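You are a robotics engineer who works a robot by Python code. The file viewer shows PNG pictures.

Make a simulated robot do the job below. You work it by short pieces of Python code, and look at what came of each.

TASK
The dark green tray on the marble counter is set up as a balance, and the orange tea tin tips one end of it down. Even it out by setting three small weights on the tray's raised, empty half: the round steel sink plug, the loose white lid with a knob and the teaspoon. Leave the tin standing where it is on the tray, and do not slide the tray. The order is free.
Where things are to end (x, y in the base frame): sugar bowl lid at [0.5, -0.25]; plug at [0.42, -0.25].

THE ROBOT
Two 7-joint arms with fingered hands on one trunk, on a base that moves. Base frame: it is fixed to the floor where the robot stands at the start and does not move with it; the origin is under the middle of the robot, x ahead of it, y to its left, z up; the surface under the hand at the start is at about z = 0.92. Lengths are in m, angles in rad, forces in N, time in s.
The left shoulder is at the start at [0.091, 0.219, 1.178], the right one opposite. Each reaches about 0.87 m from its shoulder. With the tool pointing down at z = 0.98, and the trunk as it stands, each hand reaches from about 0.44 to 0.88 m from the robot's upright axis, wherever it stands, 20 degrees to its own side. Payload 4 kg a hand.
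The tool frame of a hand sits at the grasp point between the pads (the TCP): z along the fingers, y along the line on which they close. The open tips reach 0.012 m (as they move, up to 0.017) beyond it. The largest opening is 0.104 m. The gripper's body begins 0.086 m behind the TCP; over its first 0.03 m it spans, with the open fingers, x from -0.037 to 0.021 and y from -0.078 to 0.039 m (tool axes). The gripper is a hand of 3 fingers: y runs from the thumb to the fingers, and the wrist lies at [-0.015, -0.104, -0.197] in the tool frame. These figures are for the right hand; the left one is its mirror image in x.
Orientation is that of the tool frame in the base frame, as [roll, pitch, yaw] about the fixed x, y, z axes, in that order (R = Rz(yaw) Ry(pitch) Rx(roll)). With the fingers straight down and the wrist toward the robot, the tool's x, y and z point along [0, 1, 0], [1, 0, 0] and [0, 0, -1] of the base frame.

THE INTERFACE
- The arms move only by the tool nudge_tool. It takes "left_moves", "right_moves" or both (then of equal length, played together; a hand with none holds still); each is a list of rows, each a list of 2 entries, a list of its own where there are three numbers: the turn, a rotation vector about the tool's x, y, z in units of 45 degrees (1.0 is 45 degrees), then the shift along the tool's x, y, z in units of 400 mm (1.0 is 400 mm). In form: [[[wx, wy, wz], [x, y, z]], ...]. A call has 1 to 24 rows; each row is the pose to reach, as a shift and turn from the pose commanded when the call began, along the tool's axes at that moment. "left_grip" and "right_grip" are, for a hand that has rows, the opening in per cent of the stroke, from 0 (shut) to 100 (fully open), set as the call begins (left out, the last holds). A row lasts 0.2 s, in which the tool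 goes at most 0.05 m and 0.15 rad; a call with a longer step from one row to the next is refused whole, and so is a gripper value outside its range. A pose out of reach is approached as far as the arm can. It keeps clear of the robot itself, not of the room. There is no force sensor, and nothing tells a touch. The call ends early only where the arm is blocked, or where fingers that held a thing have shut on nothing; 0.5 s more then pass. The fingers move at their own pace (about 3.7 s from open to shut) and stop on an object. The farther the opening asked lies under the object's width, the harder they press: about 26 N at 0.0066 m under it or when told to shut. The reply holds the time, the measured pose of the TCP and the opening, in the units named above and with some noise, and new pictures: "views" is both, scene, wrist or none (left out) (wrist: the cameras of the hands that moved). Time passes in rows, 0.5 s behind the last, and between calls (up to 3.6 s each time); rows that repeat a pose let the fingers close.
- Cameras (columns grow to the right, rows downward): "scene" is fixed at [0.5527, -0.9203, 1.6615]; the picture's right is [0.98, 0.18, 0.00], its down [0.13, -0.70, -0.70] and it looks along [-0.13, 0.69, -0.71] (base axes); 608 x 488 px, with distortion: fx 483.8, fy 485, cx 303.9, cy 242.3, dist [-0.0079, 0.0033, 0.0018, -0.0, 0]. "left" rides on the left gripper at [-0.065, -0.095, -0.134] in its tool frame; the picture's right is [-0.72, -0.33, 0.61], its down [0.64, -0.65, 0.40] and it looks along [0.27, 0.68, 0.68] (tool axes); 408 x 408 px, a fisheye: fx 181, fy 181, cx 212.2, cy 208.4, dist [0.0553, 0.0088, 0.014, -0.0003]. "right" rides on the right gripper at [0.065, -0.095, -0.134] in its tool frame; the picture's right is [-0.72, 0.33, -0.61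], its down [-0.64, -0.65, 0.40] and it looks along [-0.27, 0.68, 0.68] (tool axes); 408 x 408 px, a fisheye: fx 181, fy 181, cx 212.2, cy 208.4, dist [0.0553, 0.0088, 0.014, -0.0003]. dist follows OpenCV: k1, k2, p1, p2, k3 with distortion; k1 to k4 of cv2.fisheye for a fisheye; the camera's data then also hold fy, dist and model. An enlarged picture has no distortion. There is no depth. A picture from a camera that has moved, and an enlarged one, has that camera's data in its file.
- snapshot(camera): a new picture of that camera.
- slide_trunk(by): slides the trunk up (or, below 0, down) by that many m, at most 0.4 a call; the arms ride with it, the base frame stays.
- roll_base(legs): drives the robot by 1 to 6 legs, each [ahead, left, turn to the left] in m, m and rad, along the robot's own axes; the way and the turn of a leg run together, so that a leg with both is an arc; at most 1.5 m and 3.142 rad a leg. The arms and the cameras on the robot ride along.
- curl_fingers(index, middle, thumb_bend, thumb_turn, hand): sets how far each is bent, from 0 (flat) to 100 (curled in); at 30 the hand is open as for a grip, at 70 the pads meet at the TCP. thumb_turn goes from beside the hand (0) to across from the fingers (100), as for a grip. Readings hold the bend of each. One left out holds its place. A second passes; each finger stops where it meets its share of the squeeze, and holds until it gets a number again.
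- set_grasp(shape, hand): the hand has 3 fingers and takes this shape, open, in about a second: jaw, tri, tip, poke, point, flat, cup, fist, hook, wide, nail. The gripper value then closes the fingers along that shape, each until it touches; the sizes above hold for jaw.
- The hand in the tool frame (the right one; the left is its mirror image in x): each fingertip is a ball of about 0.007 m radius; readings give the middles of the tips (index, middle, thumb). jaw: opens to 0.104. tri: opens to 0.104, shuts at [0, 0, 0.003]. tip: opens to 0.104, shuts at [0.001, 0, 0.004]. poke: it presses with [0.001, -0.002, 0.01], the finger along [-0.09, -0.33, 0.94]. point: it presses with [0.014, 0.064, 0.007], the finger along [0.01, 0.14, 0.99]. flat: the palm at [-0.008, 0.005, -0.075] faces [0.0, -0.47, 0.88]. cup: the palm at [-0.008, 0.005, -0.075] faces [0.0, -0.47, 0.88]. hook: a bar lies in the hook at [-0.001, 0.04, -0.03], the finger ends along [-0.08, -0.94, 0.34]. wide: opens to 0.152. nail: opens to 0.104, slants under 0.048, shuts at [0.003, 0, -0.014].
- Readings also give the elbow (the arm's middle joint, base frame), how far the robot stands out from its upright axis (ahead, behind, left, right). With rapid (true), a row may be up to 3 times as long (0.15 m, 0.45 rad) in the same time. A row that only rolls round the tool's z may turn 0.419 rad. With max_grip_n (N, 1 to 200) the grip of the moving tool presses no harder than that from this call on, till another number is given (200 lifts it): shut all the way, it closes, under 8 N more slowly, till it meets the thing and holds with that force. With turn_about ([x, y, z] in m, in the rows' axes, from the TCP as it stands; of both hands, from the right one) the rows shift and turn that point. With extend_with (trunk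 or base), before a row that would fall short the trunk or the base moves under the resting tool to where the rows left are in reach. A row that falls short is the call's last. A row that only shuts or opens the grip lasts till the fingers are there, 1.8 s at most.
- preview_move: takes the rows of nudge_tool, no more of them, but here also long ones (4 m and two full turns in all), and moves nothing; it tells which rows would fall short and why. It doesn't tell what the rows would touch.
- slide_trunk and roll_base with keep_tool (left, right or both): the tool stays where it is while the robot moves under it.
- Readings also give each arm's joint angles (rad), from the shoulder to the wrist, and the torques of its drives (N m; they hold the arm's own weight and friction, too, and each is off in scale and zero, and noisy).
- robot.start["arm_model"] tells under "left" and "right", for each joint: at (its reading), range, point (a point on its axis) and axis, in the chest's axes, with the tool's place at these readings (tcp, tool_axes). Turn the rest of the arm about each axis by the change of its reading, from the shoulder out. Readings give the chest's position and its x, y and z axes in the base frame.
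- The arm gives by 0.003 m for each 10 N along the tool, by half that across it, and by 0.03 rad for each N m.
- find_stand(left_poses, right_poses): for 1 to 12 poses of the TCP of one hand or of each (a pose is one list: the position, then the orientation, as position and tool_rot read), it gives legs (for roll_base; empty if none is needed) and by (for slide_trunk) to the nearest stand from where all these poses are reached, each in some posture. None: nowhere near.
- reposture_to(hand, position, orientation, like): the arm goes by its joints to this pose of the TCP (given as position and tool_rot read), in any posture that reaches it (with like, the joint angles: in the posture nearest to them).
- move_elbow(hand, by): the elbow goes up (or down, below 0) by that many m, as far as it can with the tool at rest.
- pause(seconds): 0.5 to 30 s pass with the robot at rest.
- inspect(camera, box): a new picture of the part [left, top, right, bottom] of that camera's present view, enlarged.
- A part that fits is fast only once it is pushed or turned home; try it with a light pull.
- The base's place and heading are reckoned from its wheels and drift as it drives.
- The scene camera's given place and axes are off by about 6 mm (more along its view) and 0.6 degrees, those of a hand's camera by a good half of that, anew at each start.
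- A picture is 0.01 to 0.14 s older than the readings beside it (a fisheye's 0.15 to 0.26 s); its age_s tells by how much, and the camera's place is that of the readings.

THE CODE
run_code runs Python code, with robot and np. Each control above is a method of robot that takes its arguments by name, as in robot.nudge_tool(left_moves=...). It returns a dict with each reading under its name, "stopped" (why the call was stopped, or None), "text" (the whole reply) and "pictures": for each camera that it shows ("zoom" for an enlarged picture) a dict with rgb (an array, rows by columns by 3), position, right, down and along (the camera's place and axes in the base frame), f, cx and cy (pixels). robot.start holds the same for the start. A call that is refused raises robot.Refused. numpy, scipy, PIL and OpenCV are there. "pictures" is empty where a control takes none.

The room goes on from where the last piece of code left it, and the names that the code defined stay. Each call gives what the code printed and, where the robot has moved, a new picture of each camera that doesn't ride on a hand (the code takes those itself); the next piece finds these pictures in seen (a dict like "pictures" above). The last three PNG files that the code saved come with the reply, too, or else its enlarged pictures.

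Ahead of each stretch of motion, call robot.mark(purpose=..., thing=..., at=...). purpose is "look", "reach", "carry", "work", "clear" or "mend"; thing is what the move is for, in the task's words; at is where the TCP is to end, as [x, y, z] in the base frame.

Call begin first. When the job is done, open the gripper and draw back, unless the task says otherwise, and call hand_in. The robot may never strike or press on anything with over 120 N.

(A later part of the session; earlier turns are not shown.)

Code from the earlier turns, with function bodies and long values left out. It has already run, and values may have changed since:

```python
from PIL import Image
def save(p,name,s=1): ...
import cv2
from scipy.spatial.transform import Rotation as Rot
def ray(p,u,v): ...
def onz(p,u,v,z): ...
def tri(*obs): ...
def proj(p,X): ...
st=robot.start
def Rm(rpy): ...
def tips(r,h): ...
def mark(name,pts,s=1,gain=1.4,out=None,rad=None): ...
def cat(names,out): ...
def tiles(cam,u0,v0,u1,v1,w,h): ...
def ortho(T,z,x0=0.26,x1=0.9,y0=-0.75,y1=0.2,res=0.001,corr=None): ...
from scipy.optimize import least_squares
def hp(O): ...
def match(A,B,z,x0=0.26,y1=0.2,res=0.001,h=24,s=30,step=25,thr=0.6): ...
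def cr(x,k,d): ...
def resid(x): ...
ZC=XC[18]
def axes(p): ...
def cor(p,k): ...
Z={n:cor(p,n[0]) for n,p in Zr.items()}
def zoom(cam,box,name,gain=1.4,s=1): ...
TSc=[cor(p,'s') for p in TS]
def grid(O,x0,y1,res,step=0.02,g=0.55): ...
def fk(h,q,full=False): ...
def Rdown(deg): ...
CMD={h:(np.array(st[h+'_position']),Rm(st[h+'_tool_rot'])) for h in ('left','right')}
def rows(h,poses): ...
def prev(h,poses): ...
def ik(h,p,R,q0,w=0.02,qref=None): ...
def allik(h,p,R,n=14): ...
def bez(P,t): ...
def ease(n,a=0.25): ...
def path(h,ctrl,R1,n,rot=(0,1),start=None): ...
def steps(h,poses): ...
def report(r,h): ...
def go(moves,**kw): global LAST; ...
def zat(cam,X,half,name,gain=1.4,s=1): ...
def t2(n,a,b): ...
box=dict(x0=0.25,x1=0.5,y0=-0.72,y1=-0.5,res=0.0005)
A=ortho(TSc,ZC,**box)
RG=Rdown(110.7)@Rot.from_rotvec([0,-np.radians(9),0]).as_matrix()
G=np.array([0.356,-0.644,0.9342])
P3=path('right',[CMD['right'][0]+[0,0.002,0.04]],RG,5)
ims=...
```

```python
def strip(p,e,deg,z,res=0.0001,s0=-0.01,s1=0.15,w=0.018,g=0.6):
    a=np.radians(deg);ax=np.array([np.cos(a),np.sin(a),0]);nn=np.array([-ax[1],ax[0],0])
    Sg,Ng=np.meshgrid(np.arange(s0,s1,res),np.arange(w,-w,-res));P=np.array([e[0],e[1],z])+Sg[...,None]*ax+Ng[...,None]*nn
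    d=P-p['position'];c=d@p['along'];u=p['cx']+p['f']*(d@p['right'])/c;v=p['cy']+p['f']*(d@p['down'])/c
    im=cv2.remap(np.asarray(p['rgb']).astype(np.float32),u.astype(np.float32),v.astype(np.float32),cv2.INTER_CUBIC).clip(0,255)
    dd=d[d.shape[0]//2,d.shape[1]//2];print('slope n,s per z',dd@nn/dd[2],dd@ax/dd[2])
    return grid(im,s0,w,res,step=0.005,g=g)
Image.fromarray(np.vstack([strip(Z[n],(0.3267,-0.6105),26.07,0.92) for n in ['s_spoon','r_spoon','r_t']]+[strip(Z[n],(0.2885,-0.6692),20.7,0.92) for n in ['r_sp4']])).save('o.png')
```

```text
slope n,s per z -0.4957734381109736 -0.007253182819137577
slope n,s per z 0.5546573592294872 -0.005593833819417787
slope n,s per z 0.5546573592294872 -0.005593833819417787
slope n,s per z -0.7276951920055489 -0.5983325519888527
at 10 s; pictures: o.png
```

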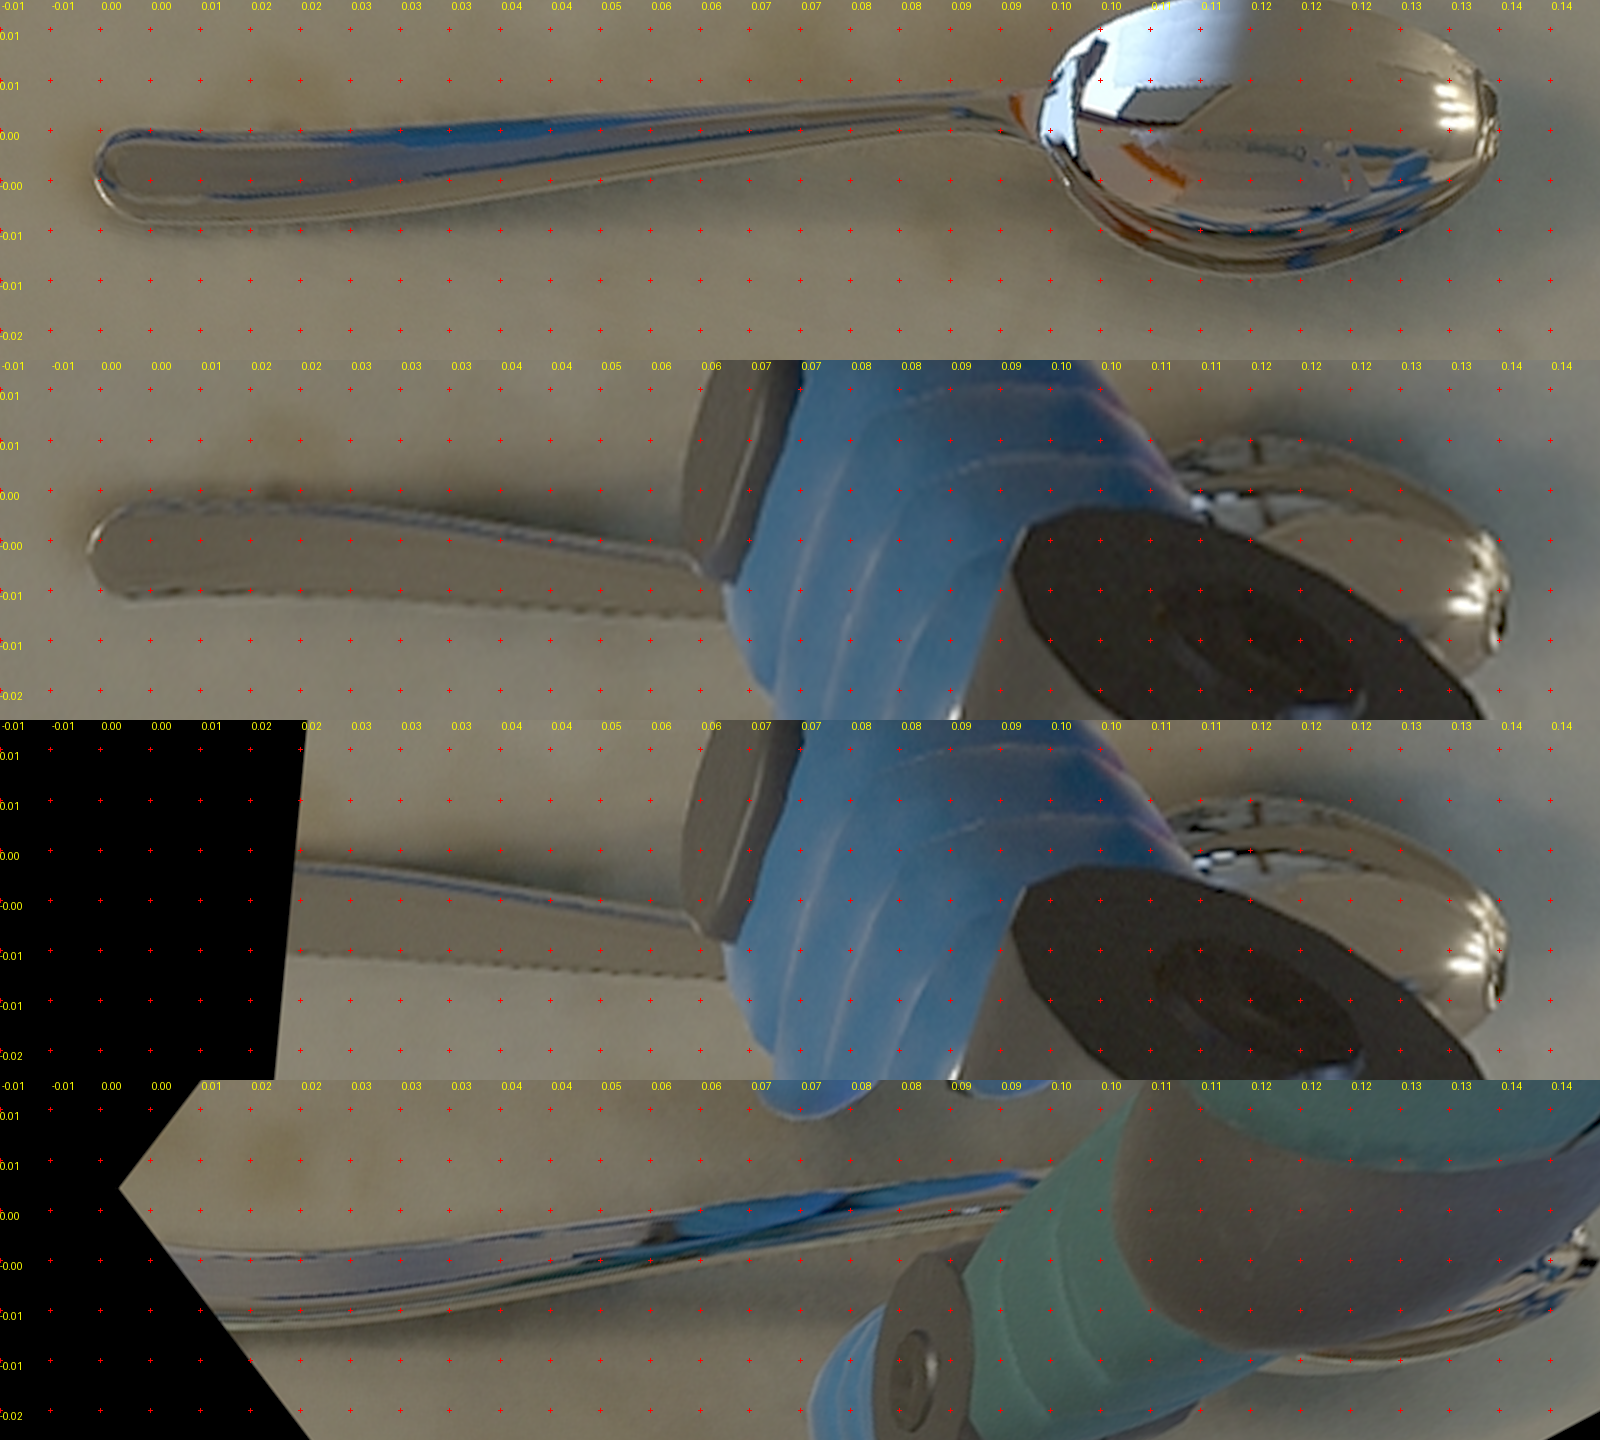

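```python
robot.mark(purpose='mend',thing='teaspoon',at=[0.351,-0.645,0.92])
r=robot.set_grasp(shape='nail',hand='right');LAST=r;report(r,'right')
zoom('right',[150,170,300,320],'r_n0',s=2)
```

```text
right t 11.2 stopped None pos [0.3571, -0.6425, 0.9752] err [0.0008 0.0009 0.0024] roterr [-0.0008 -0.0024  0.0021] w 0.0949
 q [0.845, 1.777, -1.25, 0.965, -0.66, 1.841, 0.543] bend [32.0, 91.0, 34.0, 97.0] 
 tips [[0.3367, -0.5914, 0.9726], [0.3605, -0.646, 1.02], [0.3777, -0.6941, 0.9722]] [[0.0013, 0.055, 0.0023], [-0.009, -0.0046, -0.0439], [-0.0004, -0.0555, 0.0032]] 
 tq [5.61, 12.99, 6.14, -2.29, 0.35, 0.45, -0.1]
at 11 s; pictures: scene, r_n0.png
```

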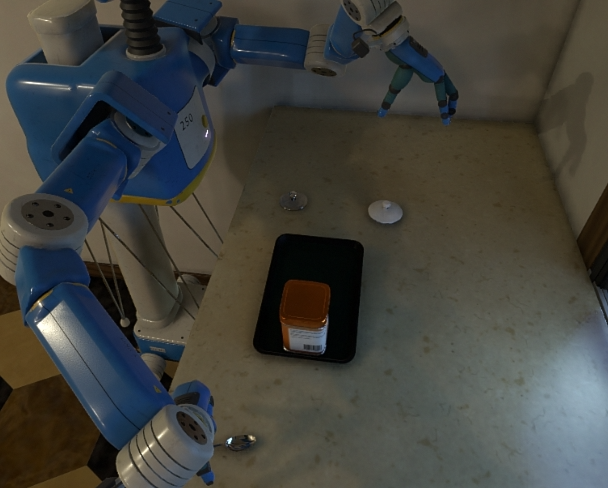

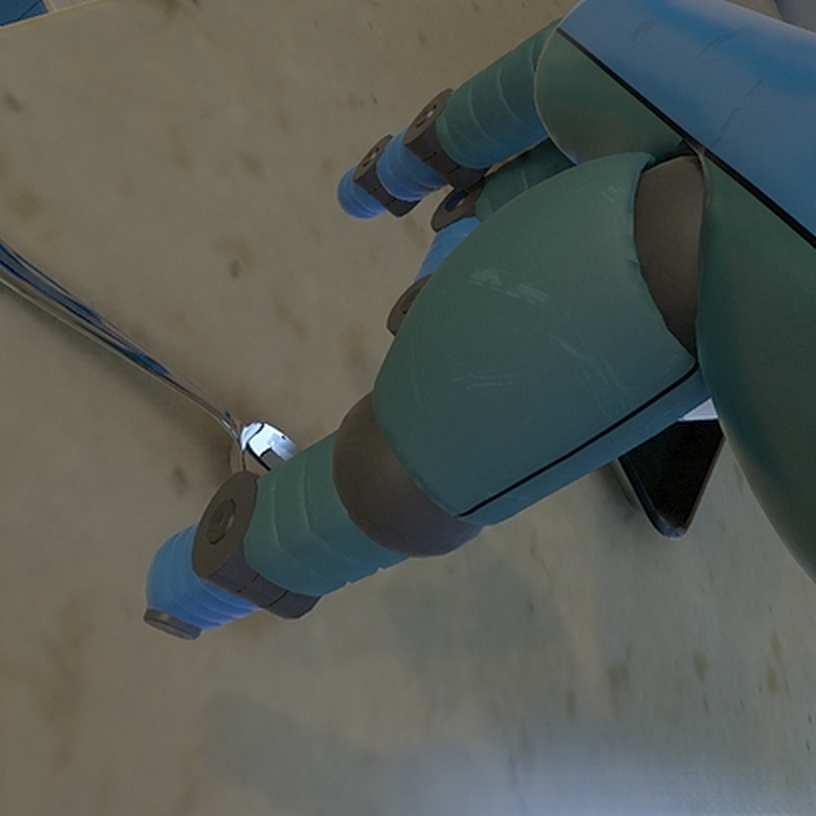

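```python
T=np.array([0.3505,-0.6465,0.9302])
tcpG=T-RG@np.array([0.003,0,-0.014]);print(tcpG)
P4=path('right',[np.array([tcpG[0]-0.0006,tcpG[1]-0.0005,0.946])],RG,12)
r=go({'right':P4},right_grip=17)
zoom('right',[170,190,260,280],'r_n1',s=2,gain=1.7)
print([proj(Z['r_n1'],X)*2 for X in tips(LAST,'right')])
```

```text
[ 0.3553 -0.6447  0.9168]
right t 17.8 stopped None pos [0.3547, -0.6431, 0.9473] err [-0.      0.0021  0.0013] roterr [-0.0008 -0.0024  0.0021] w 0.0176
 q [0.798, 1.752, -1.265, 0.962, -0.644, 1.792, 0.506] bend [72.0, 93.0, 50.0, 100.0] 
 tips [[0.3446, -0.6302, 0.9595], [0.3575, -0.6464, 0.9952], [0.3559, -0.6604, 0.9618]] [[0.0029, 0.0156, -0.0128], [-0.009, -0.0041, -0.0471], [0.0027, -0.0166, -0.0151]] 
 tq [5.25, 14.25, 5.66, -2.2, 0.36, 0.36, -0.05]
[array([440.5979, 297.7018]), array([701.1764, 399.5964]), array([359.5842, 518.7547])]
at 18 s; pictures: scene, r_n1.png
```

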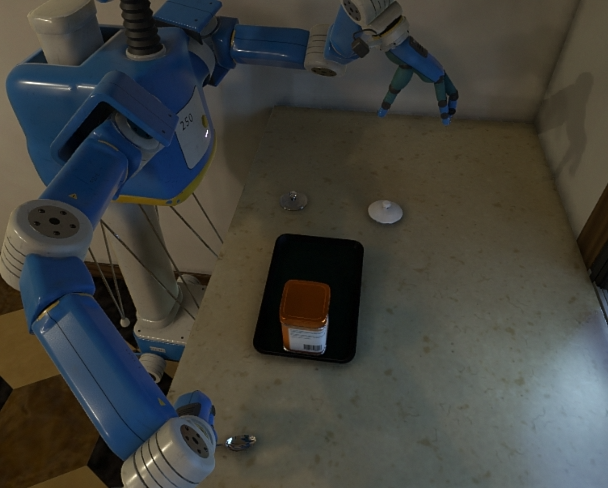

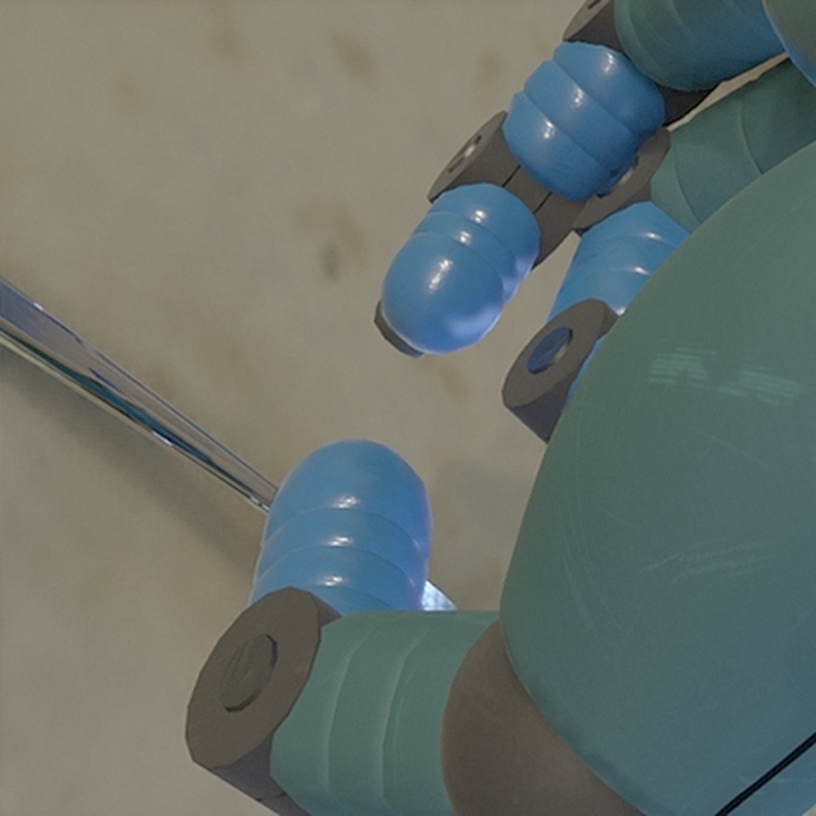

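```python
def tool_bp(p,u,v,x,r=None,h='right'):
    r=r or LAST;R=Rm(r[h+'_tool_rot']);o,d=ray(p,u,v);o=R.T@(o-r[h+'_position']);d=R.T@d;return o+d*(x-o[0])/d[0]
p=Z['r_n1']
for n,u,v,x in [('index ball',441,294,0.003),('index DIP side',467,157,0.010),('index nail corner',376,320,0.007),('nail corner2',415,356,-0.001),('thumb ball',354,516,0.003),('thumb IP side',250,672,0.0115)]:
    print(n,tool_bp(p,u/2,v/2,x))
for n,pp,u,v,x in [('open thumb ball','r_t',1196-816,415,0.0),('IP side','r_t',1283-816,212,0.009),('nail c1','r_t',1090-816,508,0.005),('nail c2','r_t',1220-816,547,-0.005)]:
    print(n,tool_bp(Z[pp],u/2,v/2,x,st))
zoom('right',[200,208,235,243],'r_n2',s=2,gain=1.7)
Image.fromarray(np.vstack([strip(Z[n],(0.2885,-0.6692),20.7,0.92) for n in ['r_sp7','r_n1']])).save('o.png')
```

```text
index ball [ 0.003   0.0161 -0.0127]
index DIP side [ 0.01    0.0299 -0.0187]
index nail corner [ 0.007   0.0107 -0.0081]
nail corner2 [-0.001   0.0131 -0.005 ]
thumb ball [ 0.003  -0.0162 -0.0143]
thumb IP side [ 0.0115 -0.0417 -0.0245]
open thumb ball [ 0.     -0.0602  0.0029]
IP side [ 0.009  -0.0521 -0.0154]
nail c1 [ 0.005  -0.0688  0.0016]
nail c2 [-0.005  -0.0668  0.0012]
slope n,s per z -0.555911495482053 -0.46432237117772635
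slope n,s per z -0.647356094301762 -0.561075358567517
at 18 s; pictures: r_n2.png, o.png
```

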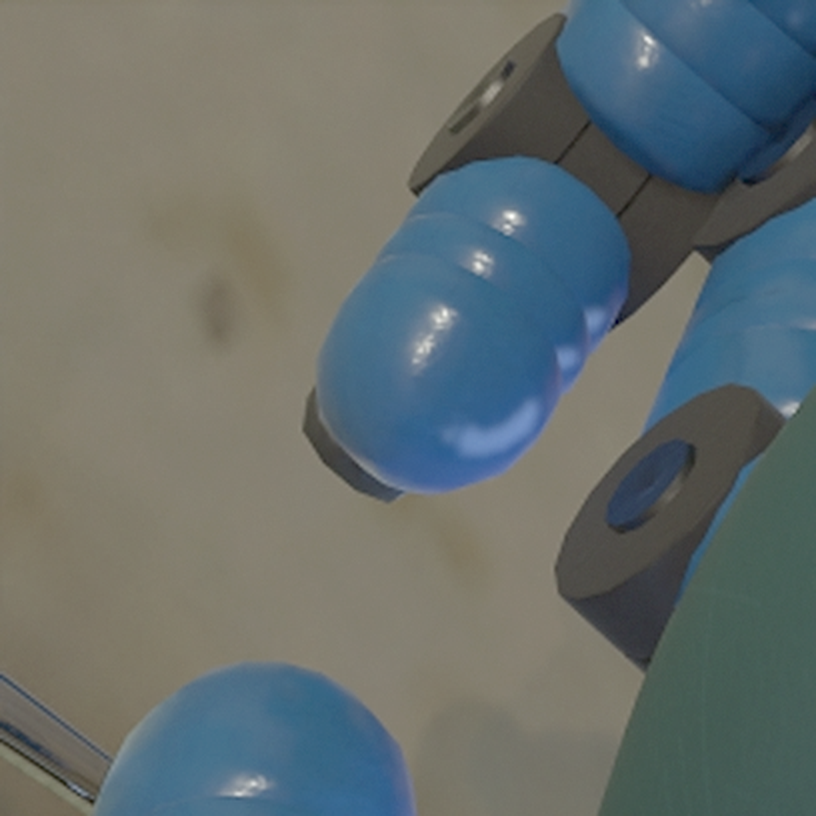

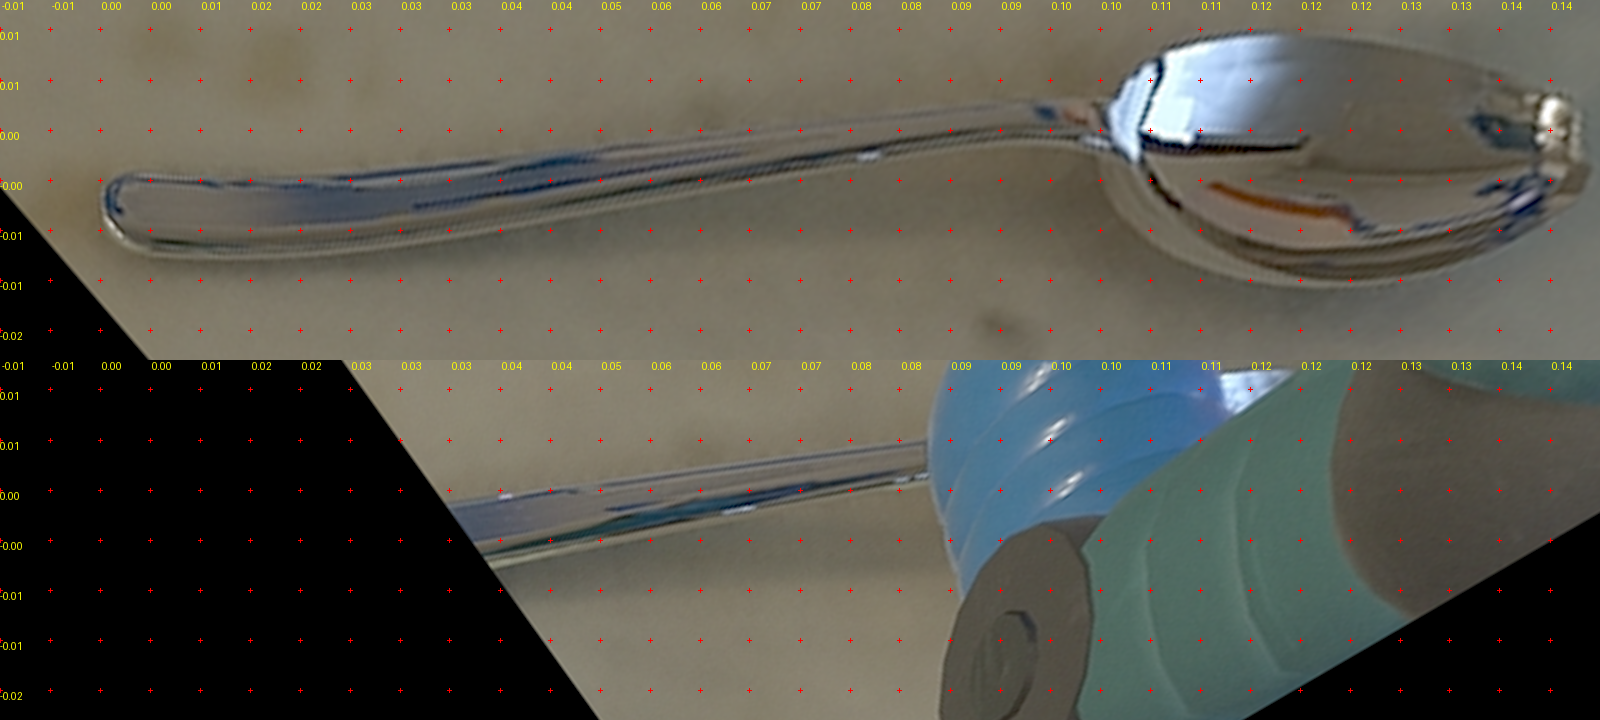

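```python
def camtool(p,r,h):
    R=Rm(r[h+'_tool_rot']);return R.T@(p['position']-np.array(r[h+'_position'])),R.T@axes(p)
CT={'right':camtool(Z['r_n1'],LAST,'right'),'left':camtool(Z['l_f'],st,'left')};print(CT['right'],camtool(Z['r_f'],st,'right'))
def intool(p,h):
    q=dict(p);q['position']=CT[h][0];q['right'],q['down'],q['along']=CT[h][1].T;return q
def bp(p,u,v,k,val):
    o,d=ray(p,u,v);return o+d*(val-o[k])/d[k]
q=intool(Z['r_sp5'],'right')
for u,v in [(100,180),(200,270),(300,342),(340,375)]: print(bp(q,u/2,v/2,1,0))
print('index ball',bp(q,385/2,340/2,1,0.0077),proj(q,[0.0057,0.0077,0.0034])*2,'thumb',proj(q,[-0.001,-0.0086,0.0029])*2)
q=intool(Z['r_sp6'],'right')
for u,v in [(152,150),(200,210),(688,640)]: print(bp(q,u/2,v/2,1,0))
q=intool(Z['r_sp4'],'right')
print('index',proj(q,[0.0053,0.0173,0.004])*2,'middle',proj(q,[-0.0113,0.017,0.004])*2,'thumb',proj(q,[-0.0003,-0.0187,0.0025])*2)
def plane(q,o,a,b,W,H,res):
    U,V=np.meshgrid(np.arange(W)*res,np.arange(H)*res);P=np.array(o)+U[...,None]*np.array(a)+V[...,None]*np.array(b)
    d=P-q['position'];c=d@q['along'];u=q['cx']+q['f']*(d@q['right'])/c;v=q['cy']+q['f']*(d@q['down'])/c
    return cv2.remap(np.asarray(q['rgb']).astype(np.float32),u.astype(np.float32),v.astype(np.float32),cv2.INTER_CUBIC).clip(0,255)
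Image.fromarray(np.hstack([grid(plane(intool(Z[n],'right'),[0.03,0,-0.02],[-1,0,0],[0,0,1],700,700,0.00006),-0.03,0.02,0.00006,step=0.005) for n in ('r_sp4','r_sp5')])).save('o.png')
```

```text
(array([ 0.0654, -0.0987, -0.1355]), array([[-0.7164, -0.6449, -0.2665],
       [ 0.329 , -0.649 ,  0.6859],
       [-0.6153,  0.4037,  0.6772]])) (array([ 0.0652, -0.0972, -0.1343]), array([[-0.7161, -0.6441, -0.2689],
       [ 0.3274, -0.6502,  0.6856],
       [-0.6165,  0.4028,  0.6766]]))
[0.0488 0.     0.0076]
[0.0316 0.     0.0091]
[0.0156 0.     0.0075]
[0.0084 0.     0.0076]
index ball [0.0056 0.0077 0.0058] [394.6445 334.2954] thumb [389.4208 460.4243]
[0.0734 0.     0.0041]
[0.0616 0.     0.0086]
[-0.0686  0.      0.0182]
index [418.7348 294.4918] middle [502.2508 367.9328] thumb [357.0648 532.0864]
at 18 s; pictures: o.png
```

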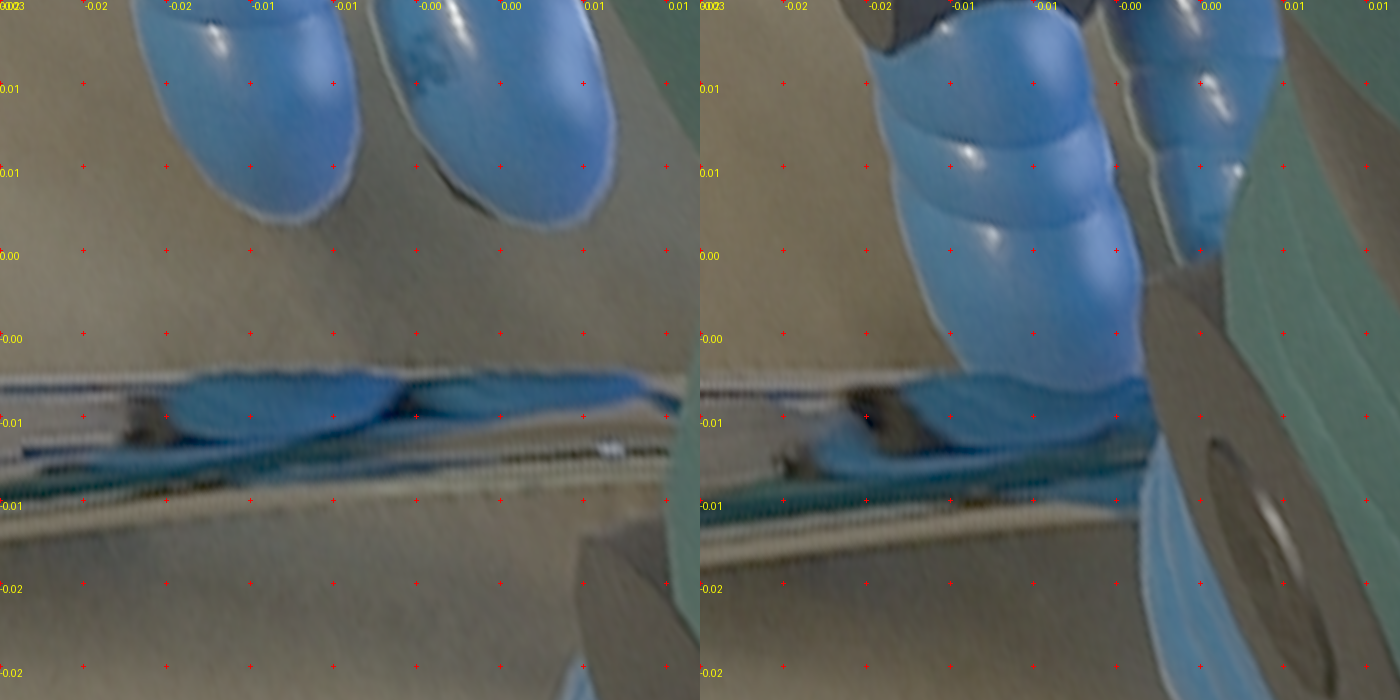

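```python
robot.mark(purpose='mend',thing='teaspoon',at=[0.329,-0.654,0.916])
P5=path('right',[[0.3288,-0.6553,0.938],[0.3288,-0.6553,0.9145]],RG,7)
r=go({'right':P5})
zoom('right',[140,180,260,300],'r_n3',s=2,gain=1.7)
```

```text
right t 19.6 stopped None pos [0.3285, -0.6548, 0.9165] err [-0.0003  0.0005  0.002 ] roterr [-0.0008 -0.0024  0.0021] w 0.0176
 q [0.703, 1.761, -1.3, 0.963, -0.595, 1.737, 0.41] bend [72.0, 93.0, 50.0, 100.0] 
 tips [[0.3184, -0.6419, 0.9287], [0.3313, -0.6581, 0.9644], [0.3297, -0.6721, 0.931]] [[0.0029, 0.0156, -0.0128], [-0.009, -0.0041, -0.0471], [0.0027, -0.0166, -0.0151]] 
 tq [4.75, 14.53, 5.56, -2.97, 0.27, 0.49, -0.08]
at 20 s; pictures: scene, r_n3.png
```

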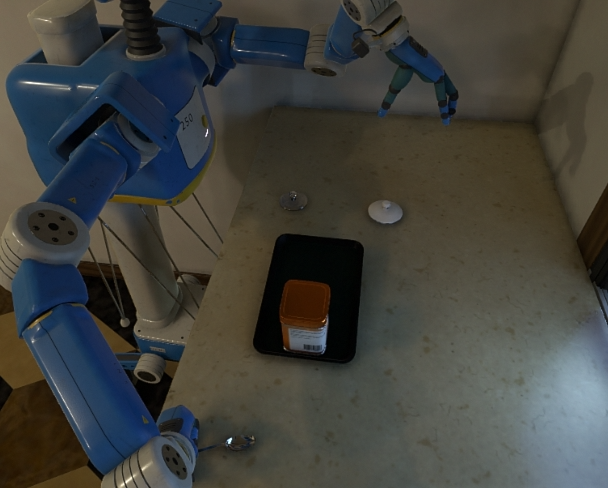

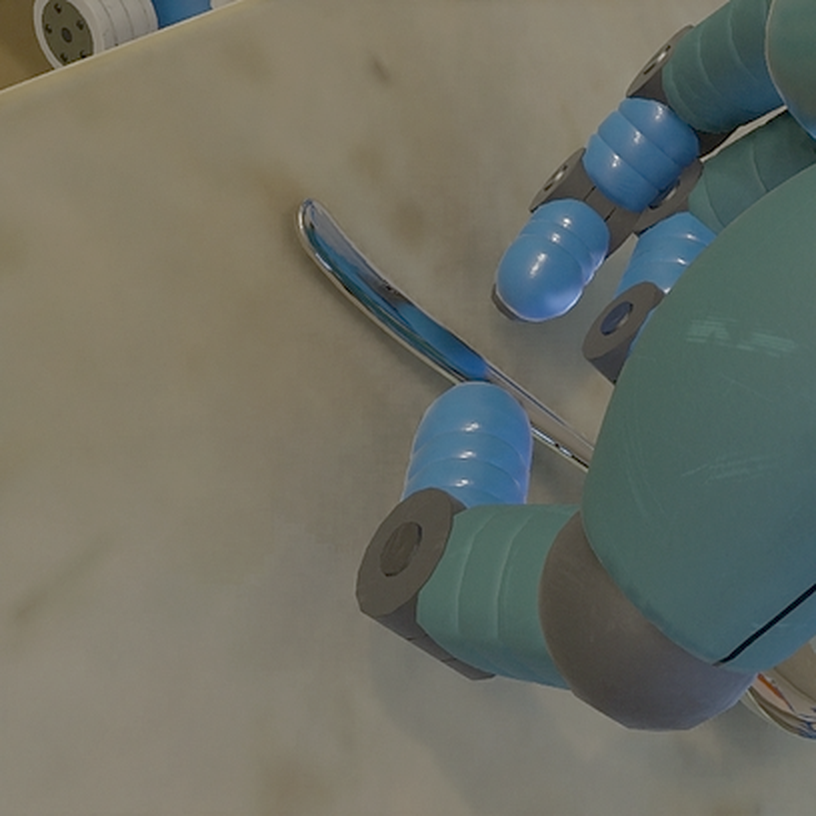

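```python
q=intool(Z['r_n3'],'right')
for u,v in [(305,207),(350,275),(400,318),(450,355),(560,440)]: print(bp(q,u/2,v/2,1,-0.0005))
print(proj(q,LAST['right_fingertips'][0])*2,proj(q,LAST['right_fingertips'][2])*2)
TT=[cor(p,'r') for p in tiles('right',110,160,300,390,80,80)]
box=dict(x0=0.24,x1=0.52,y0=-0.76,y1=-0.48,res=0.0005)
A=ortho(TSc,ZC,**box);B=ortho(TT,ZC,**box)
m=match(A,B,ZC,x0=0.24,y1=-0.48,res=0.0005,h=24,s=14,step=16,thr=0.55);c=TT[0]['position']
s=least_squares(lambda x:((c+x[:3]+Rot.from_rotvec([0,0,x[3]]).apply(m[:,1]-c)*(ZC-c[2]-x[2])/(ZC-c[2])-m[:,0])[:,:2]/0.0004).ravel(),np.zeros(4),loss='cauchy')
print(len(m),s.x,np.median(np.abs(s.fun)),c,camtool(TT[0],LAST,'right')[0])
def f(x):
    d=Rot.from_rotvec(x[3:]).apply(m[:,1]-c);o=c+x[:3];return ((o+d*((ZC-o[2])/d[:,2])[:,None]-m[:,0])[:,:2]/0.0004).ravel()
s=least_squares(f,np.zeros(6),loss='cauchy');print(s.x,np.median(np.abs(s.fun)))
print('tips by marble',c+s.x[:3]+Rot.from_rotvec(s.x[3:]).apply(tips(LAST,'right')-c))
Image.fromarray((255*(np.hstack([A,B])/255)**0.7).astype(np.uint8)).save('o.png')
```

```text
[ 0.0405 -0.0005 -0.009 ]
[ 0.0279 -0.0005 -0.0034]
[ 0.0174 -0.0005 -0.003 ]
[ 0.0075 -0.0005 -0.0039]
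[-0.0158 -0.0005 -0.0052]
[538.3733 280.6517] [480.5018 438.5589]
96 [-0.0017  0.0024  0.0019 -0.0055] 0.37603447359937925 [ 0.2836 -0.7765  1.0395] [ 0.0647 -0.098  -0.1348]
[-0.002   0.0022  0.0024 -0.0008  0.0004 -0.0058] 0.37157033886847657
tips by marble [[ 0.3171 -0.6401  0.9309]
 [ 0.3299 -0.6562  0.9667]
 [ 0.3282 -0.6703  0.9333]]
at 20 s; pictures: o.png
```

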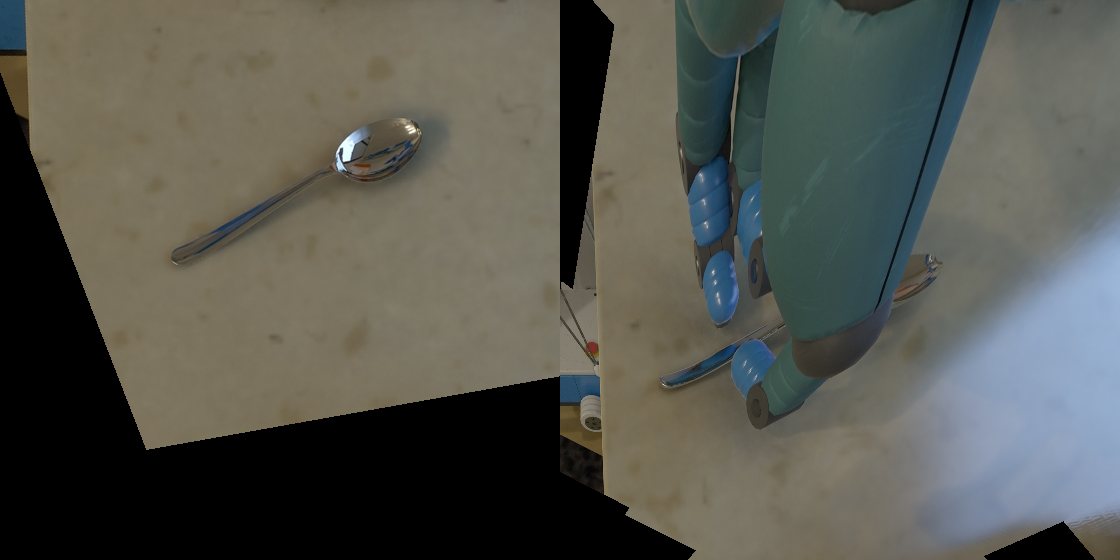

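```python
r=go({'right':path('right',[CMD['right'][0]+[0,0,-0.0038]],RG,2)})
zoom('right',[140,180,260,300],'r_n4',s=2,gain=1.7)
```

```text
right t 20.1 stopped None pos [0.3284, -0.6542, 0.9142] err [-0.0004  0.0011  0.0035] roterr [-0.0008 -0.0024  0.0021] w 0.0178
 q [0.698, 1.759, -1.302, 0.967, -0.593, 1.728, 0.408] bend [73.0, 93.0, 50.0, 100.0] 
 tips [[0.3177, -0.6417, 0.9276], [0.3312, -0.6575, 0.9621], [0.3296, -0.6715, 0.9287]] [[0.0034, 0.0155, -0.0141], [-0.009, -0.0041, -0.0471], [0.0027, -0.0166, -0.0151]] 
 tq [4.5, 14.39, 5.19, -2.75, 0.23, 0.34, -0.08]
at 20 s; pictures: scene, r_n4.png
```

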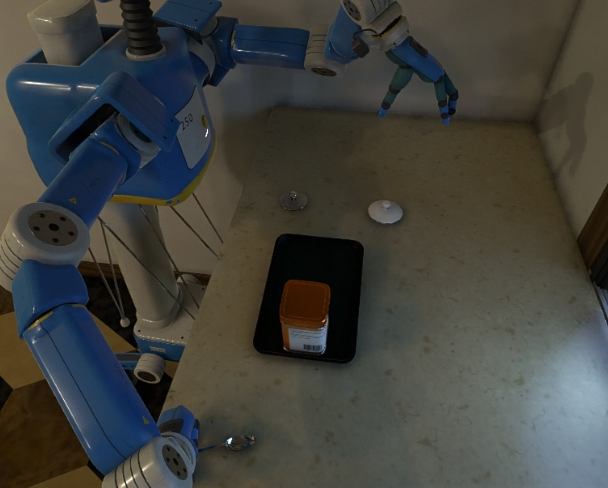

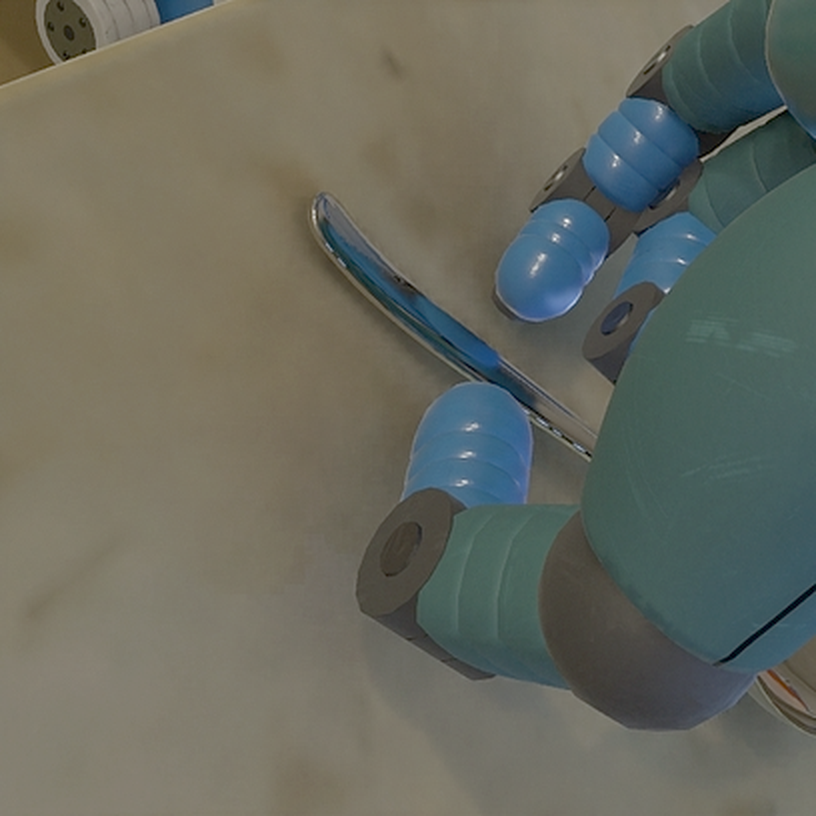

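```python
r=robot.snapshot(camera='right');print(r['text'])
zoom('right',[140,180,260,300],'r_n5',s=2,gain=1.7)
```

```text
taken
at 20 s; pictures: r_n5.png
```

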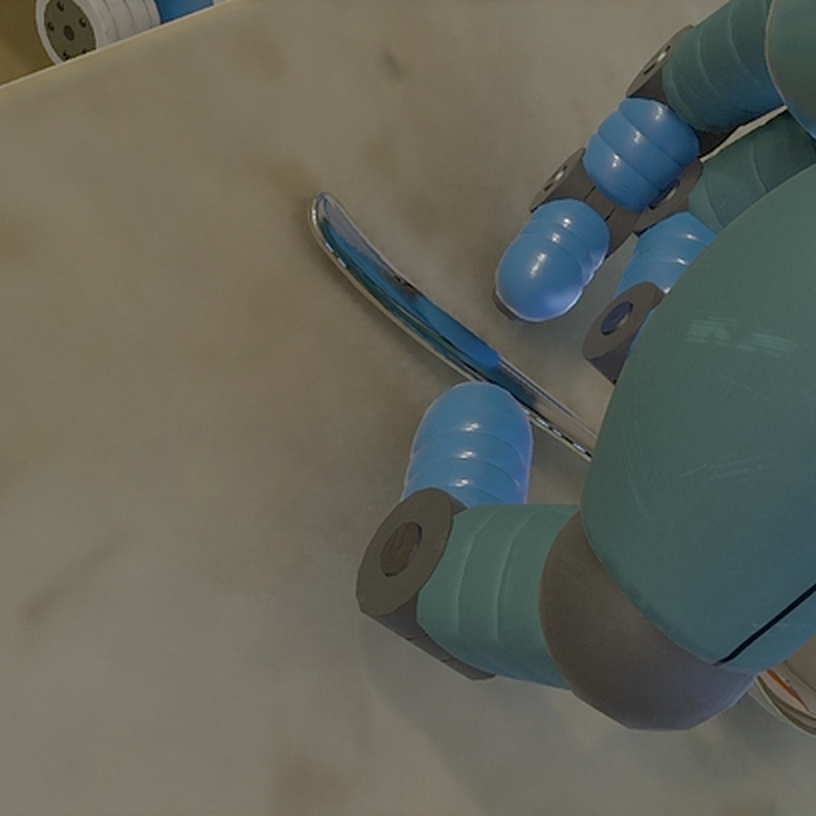

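```python
r=go({'right':[CMD['right']]},right_grip=0,max_grip_n=5)
zoom('right',[140,180,260,300],'r_n6',s=2,gain=1.7);zoom('right',[190,212,240,262],'r_n7',s=2,gain=1.7);zoom('scene',[190,400,290,480],'s_n6')
```

```text
right t 21.7 stopped None pos [0.3283, -0.6542, 0.9143] err [-0.0005  0.0011  0.0036] roterr [-0.0008 -0.0024  0.0021] w 0.003
 q [0.698, 1.758, -1.302, 0.963, -0.593, 1.73, 0.407] bend [76.0, 96.0, 50.0, 100.0] 
 tips [[0.3198, -0.6508, 0.9272], [0.33, -0.6574, 0.9672], [0.3272, -0.6669, 0.9293]] [[0.0046, 0.0062, -0.0138], [-0.0088, -0.0037, -0.0522], [0.0031, -0.0115, -0.0157]] 
 tq [4.69, 14.44, 4.78, -2.56, 0.08, 0.44, -0.07]
at 22 s; pictures: scene, r_n6.png, r_n7.png, s_n6.png
```

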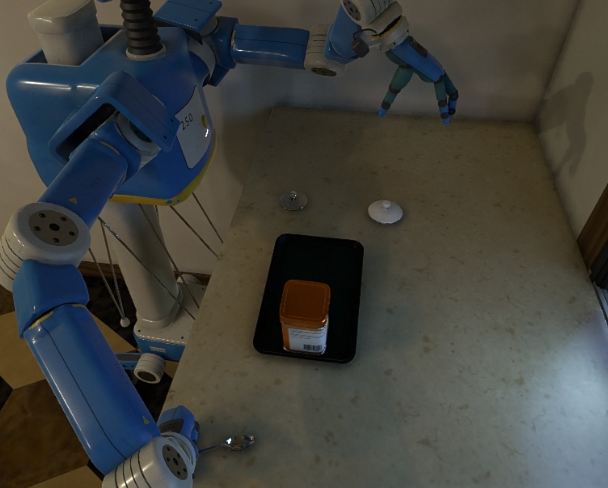

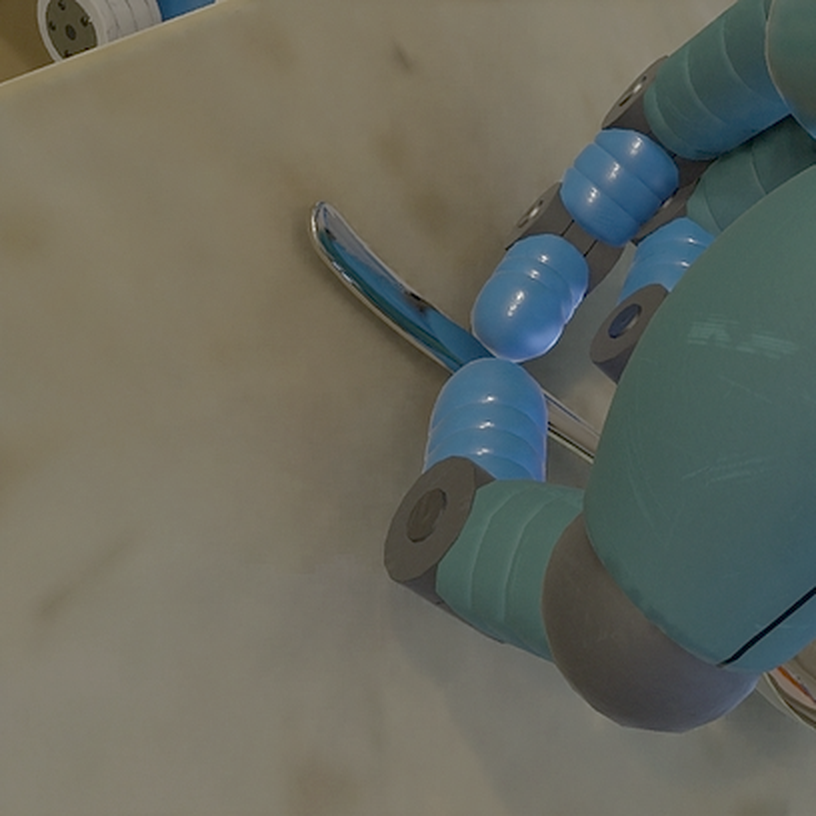

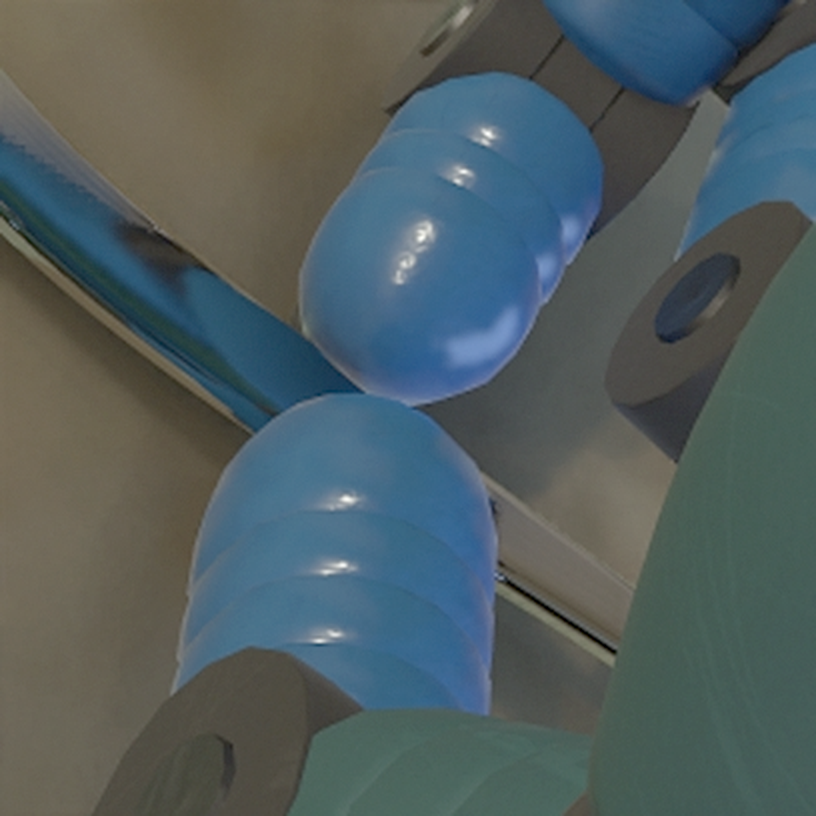

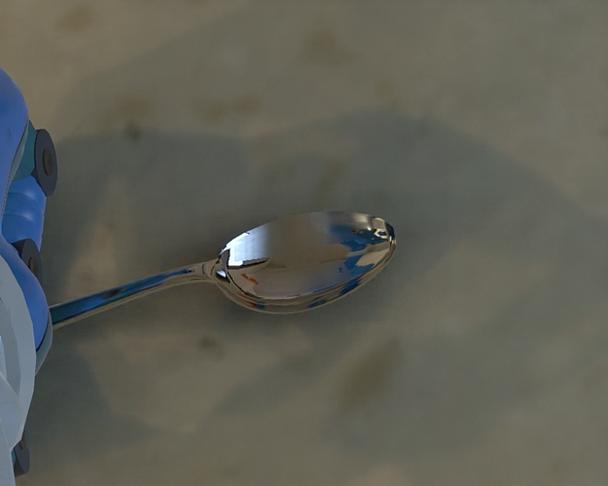

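```python
robot.mark(purpose='carry',thing='teaspoon',at=[0.43,-0.30,0.94])
p0=CMD['right'][0]
r=go({'right':[(p0+[0,0,dz],RG) for dz in (0.005,0.012,0.02,0.028,0.036)]})
zoom('right',[140,180,260,300],'r_n8',s=2,gain=1.7);zoom('right',[190,212,240,262],'r_n9',s=2,gain=1.7);zoom('scene',[190,400,290,480],'s_n8')
```

```text
right t 23.2 stopped None pos [0.3285, -0.6541, 0.9507] err [-0.0003  0.0012  0.004 ] roterr [-0.0008 -0.0024  0.0021] w 0.0024
 q [0.737, 1.805, -1.269, 0.981, -0.613, 1.789, 0.449] bend [76.0, 99.0, 50.0, 100.0] 
 tips [[0.3191, -0.6506, 0.9624], [0.33, -0.6576, 1.0083], [0.3288, -0.6667, 0.9671]] [[0.0056, 0.0066, -0.0128], [-0.0093, -0.0039, -0.0568], [0.0016, -0.0119, -0.0168]] 
 tq [5.52, 14.85, 6.15, -2.58, 0.41, 0.45, -0.06]
at 23 s; pictures: scene, r_n8.png, r_n9.png, s_n8.png
```

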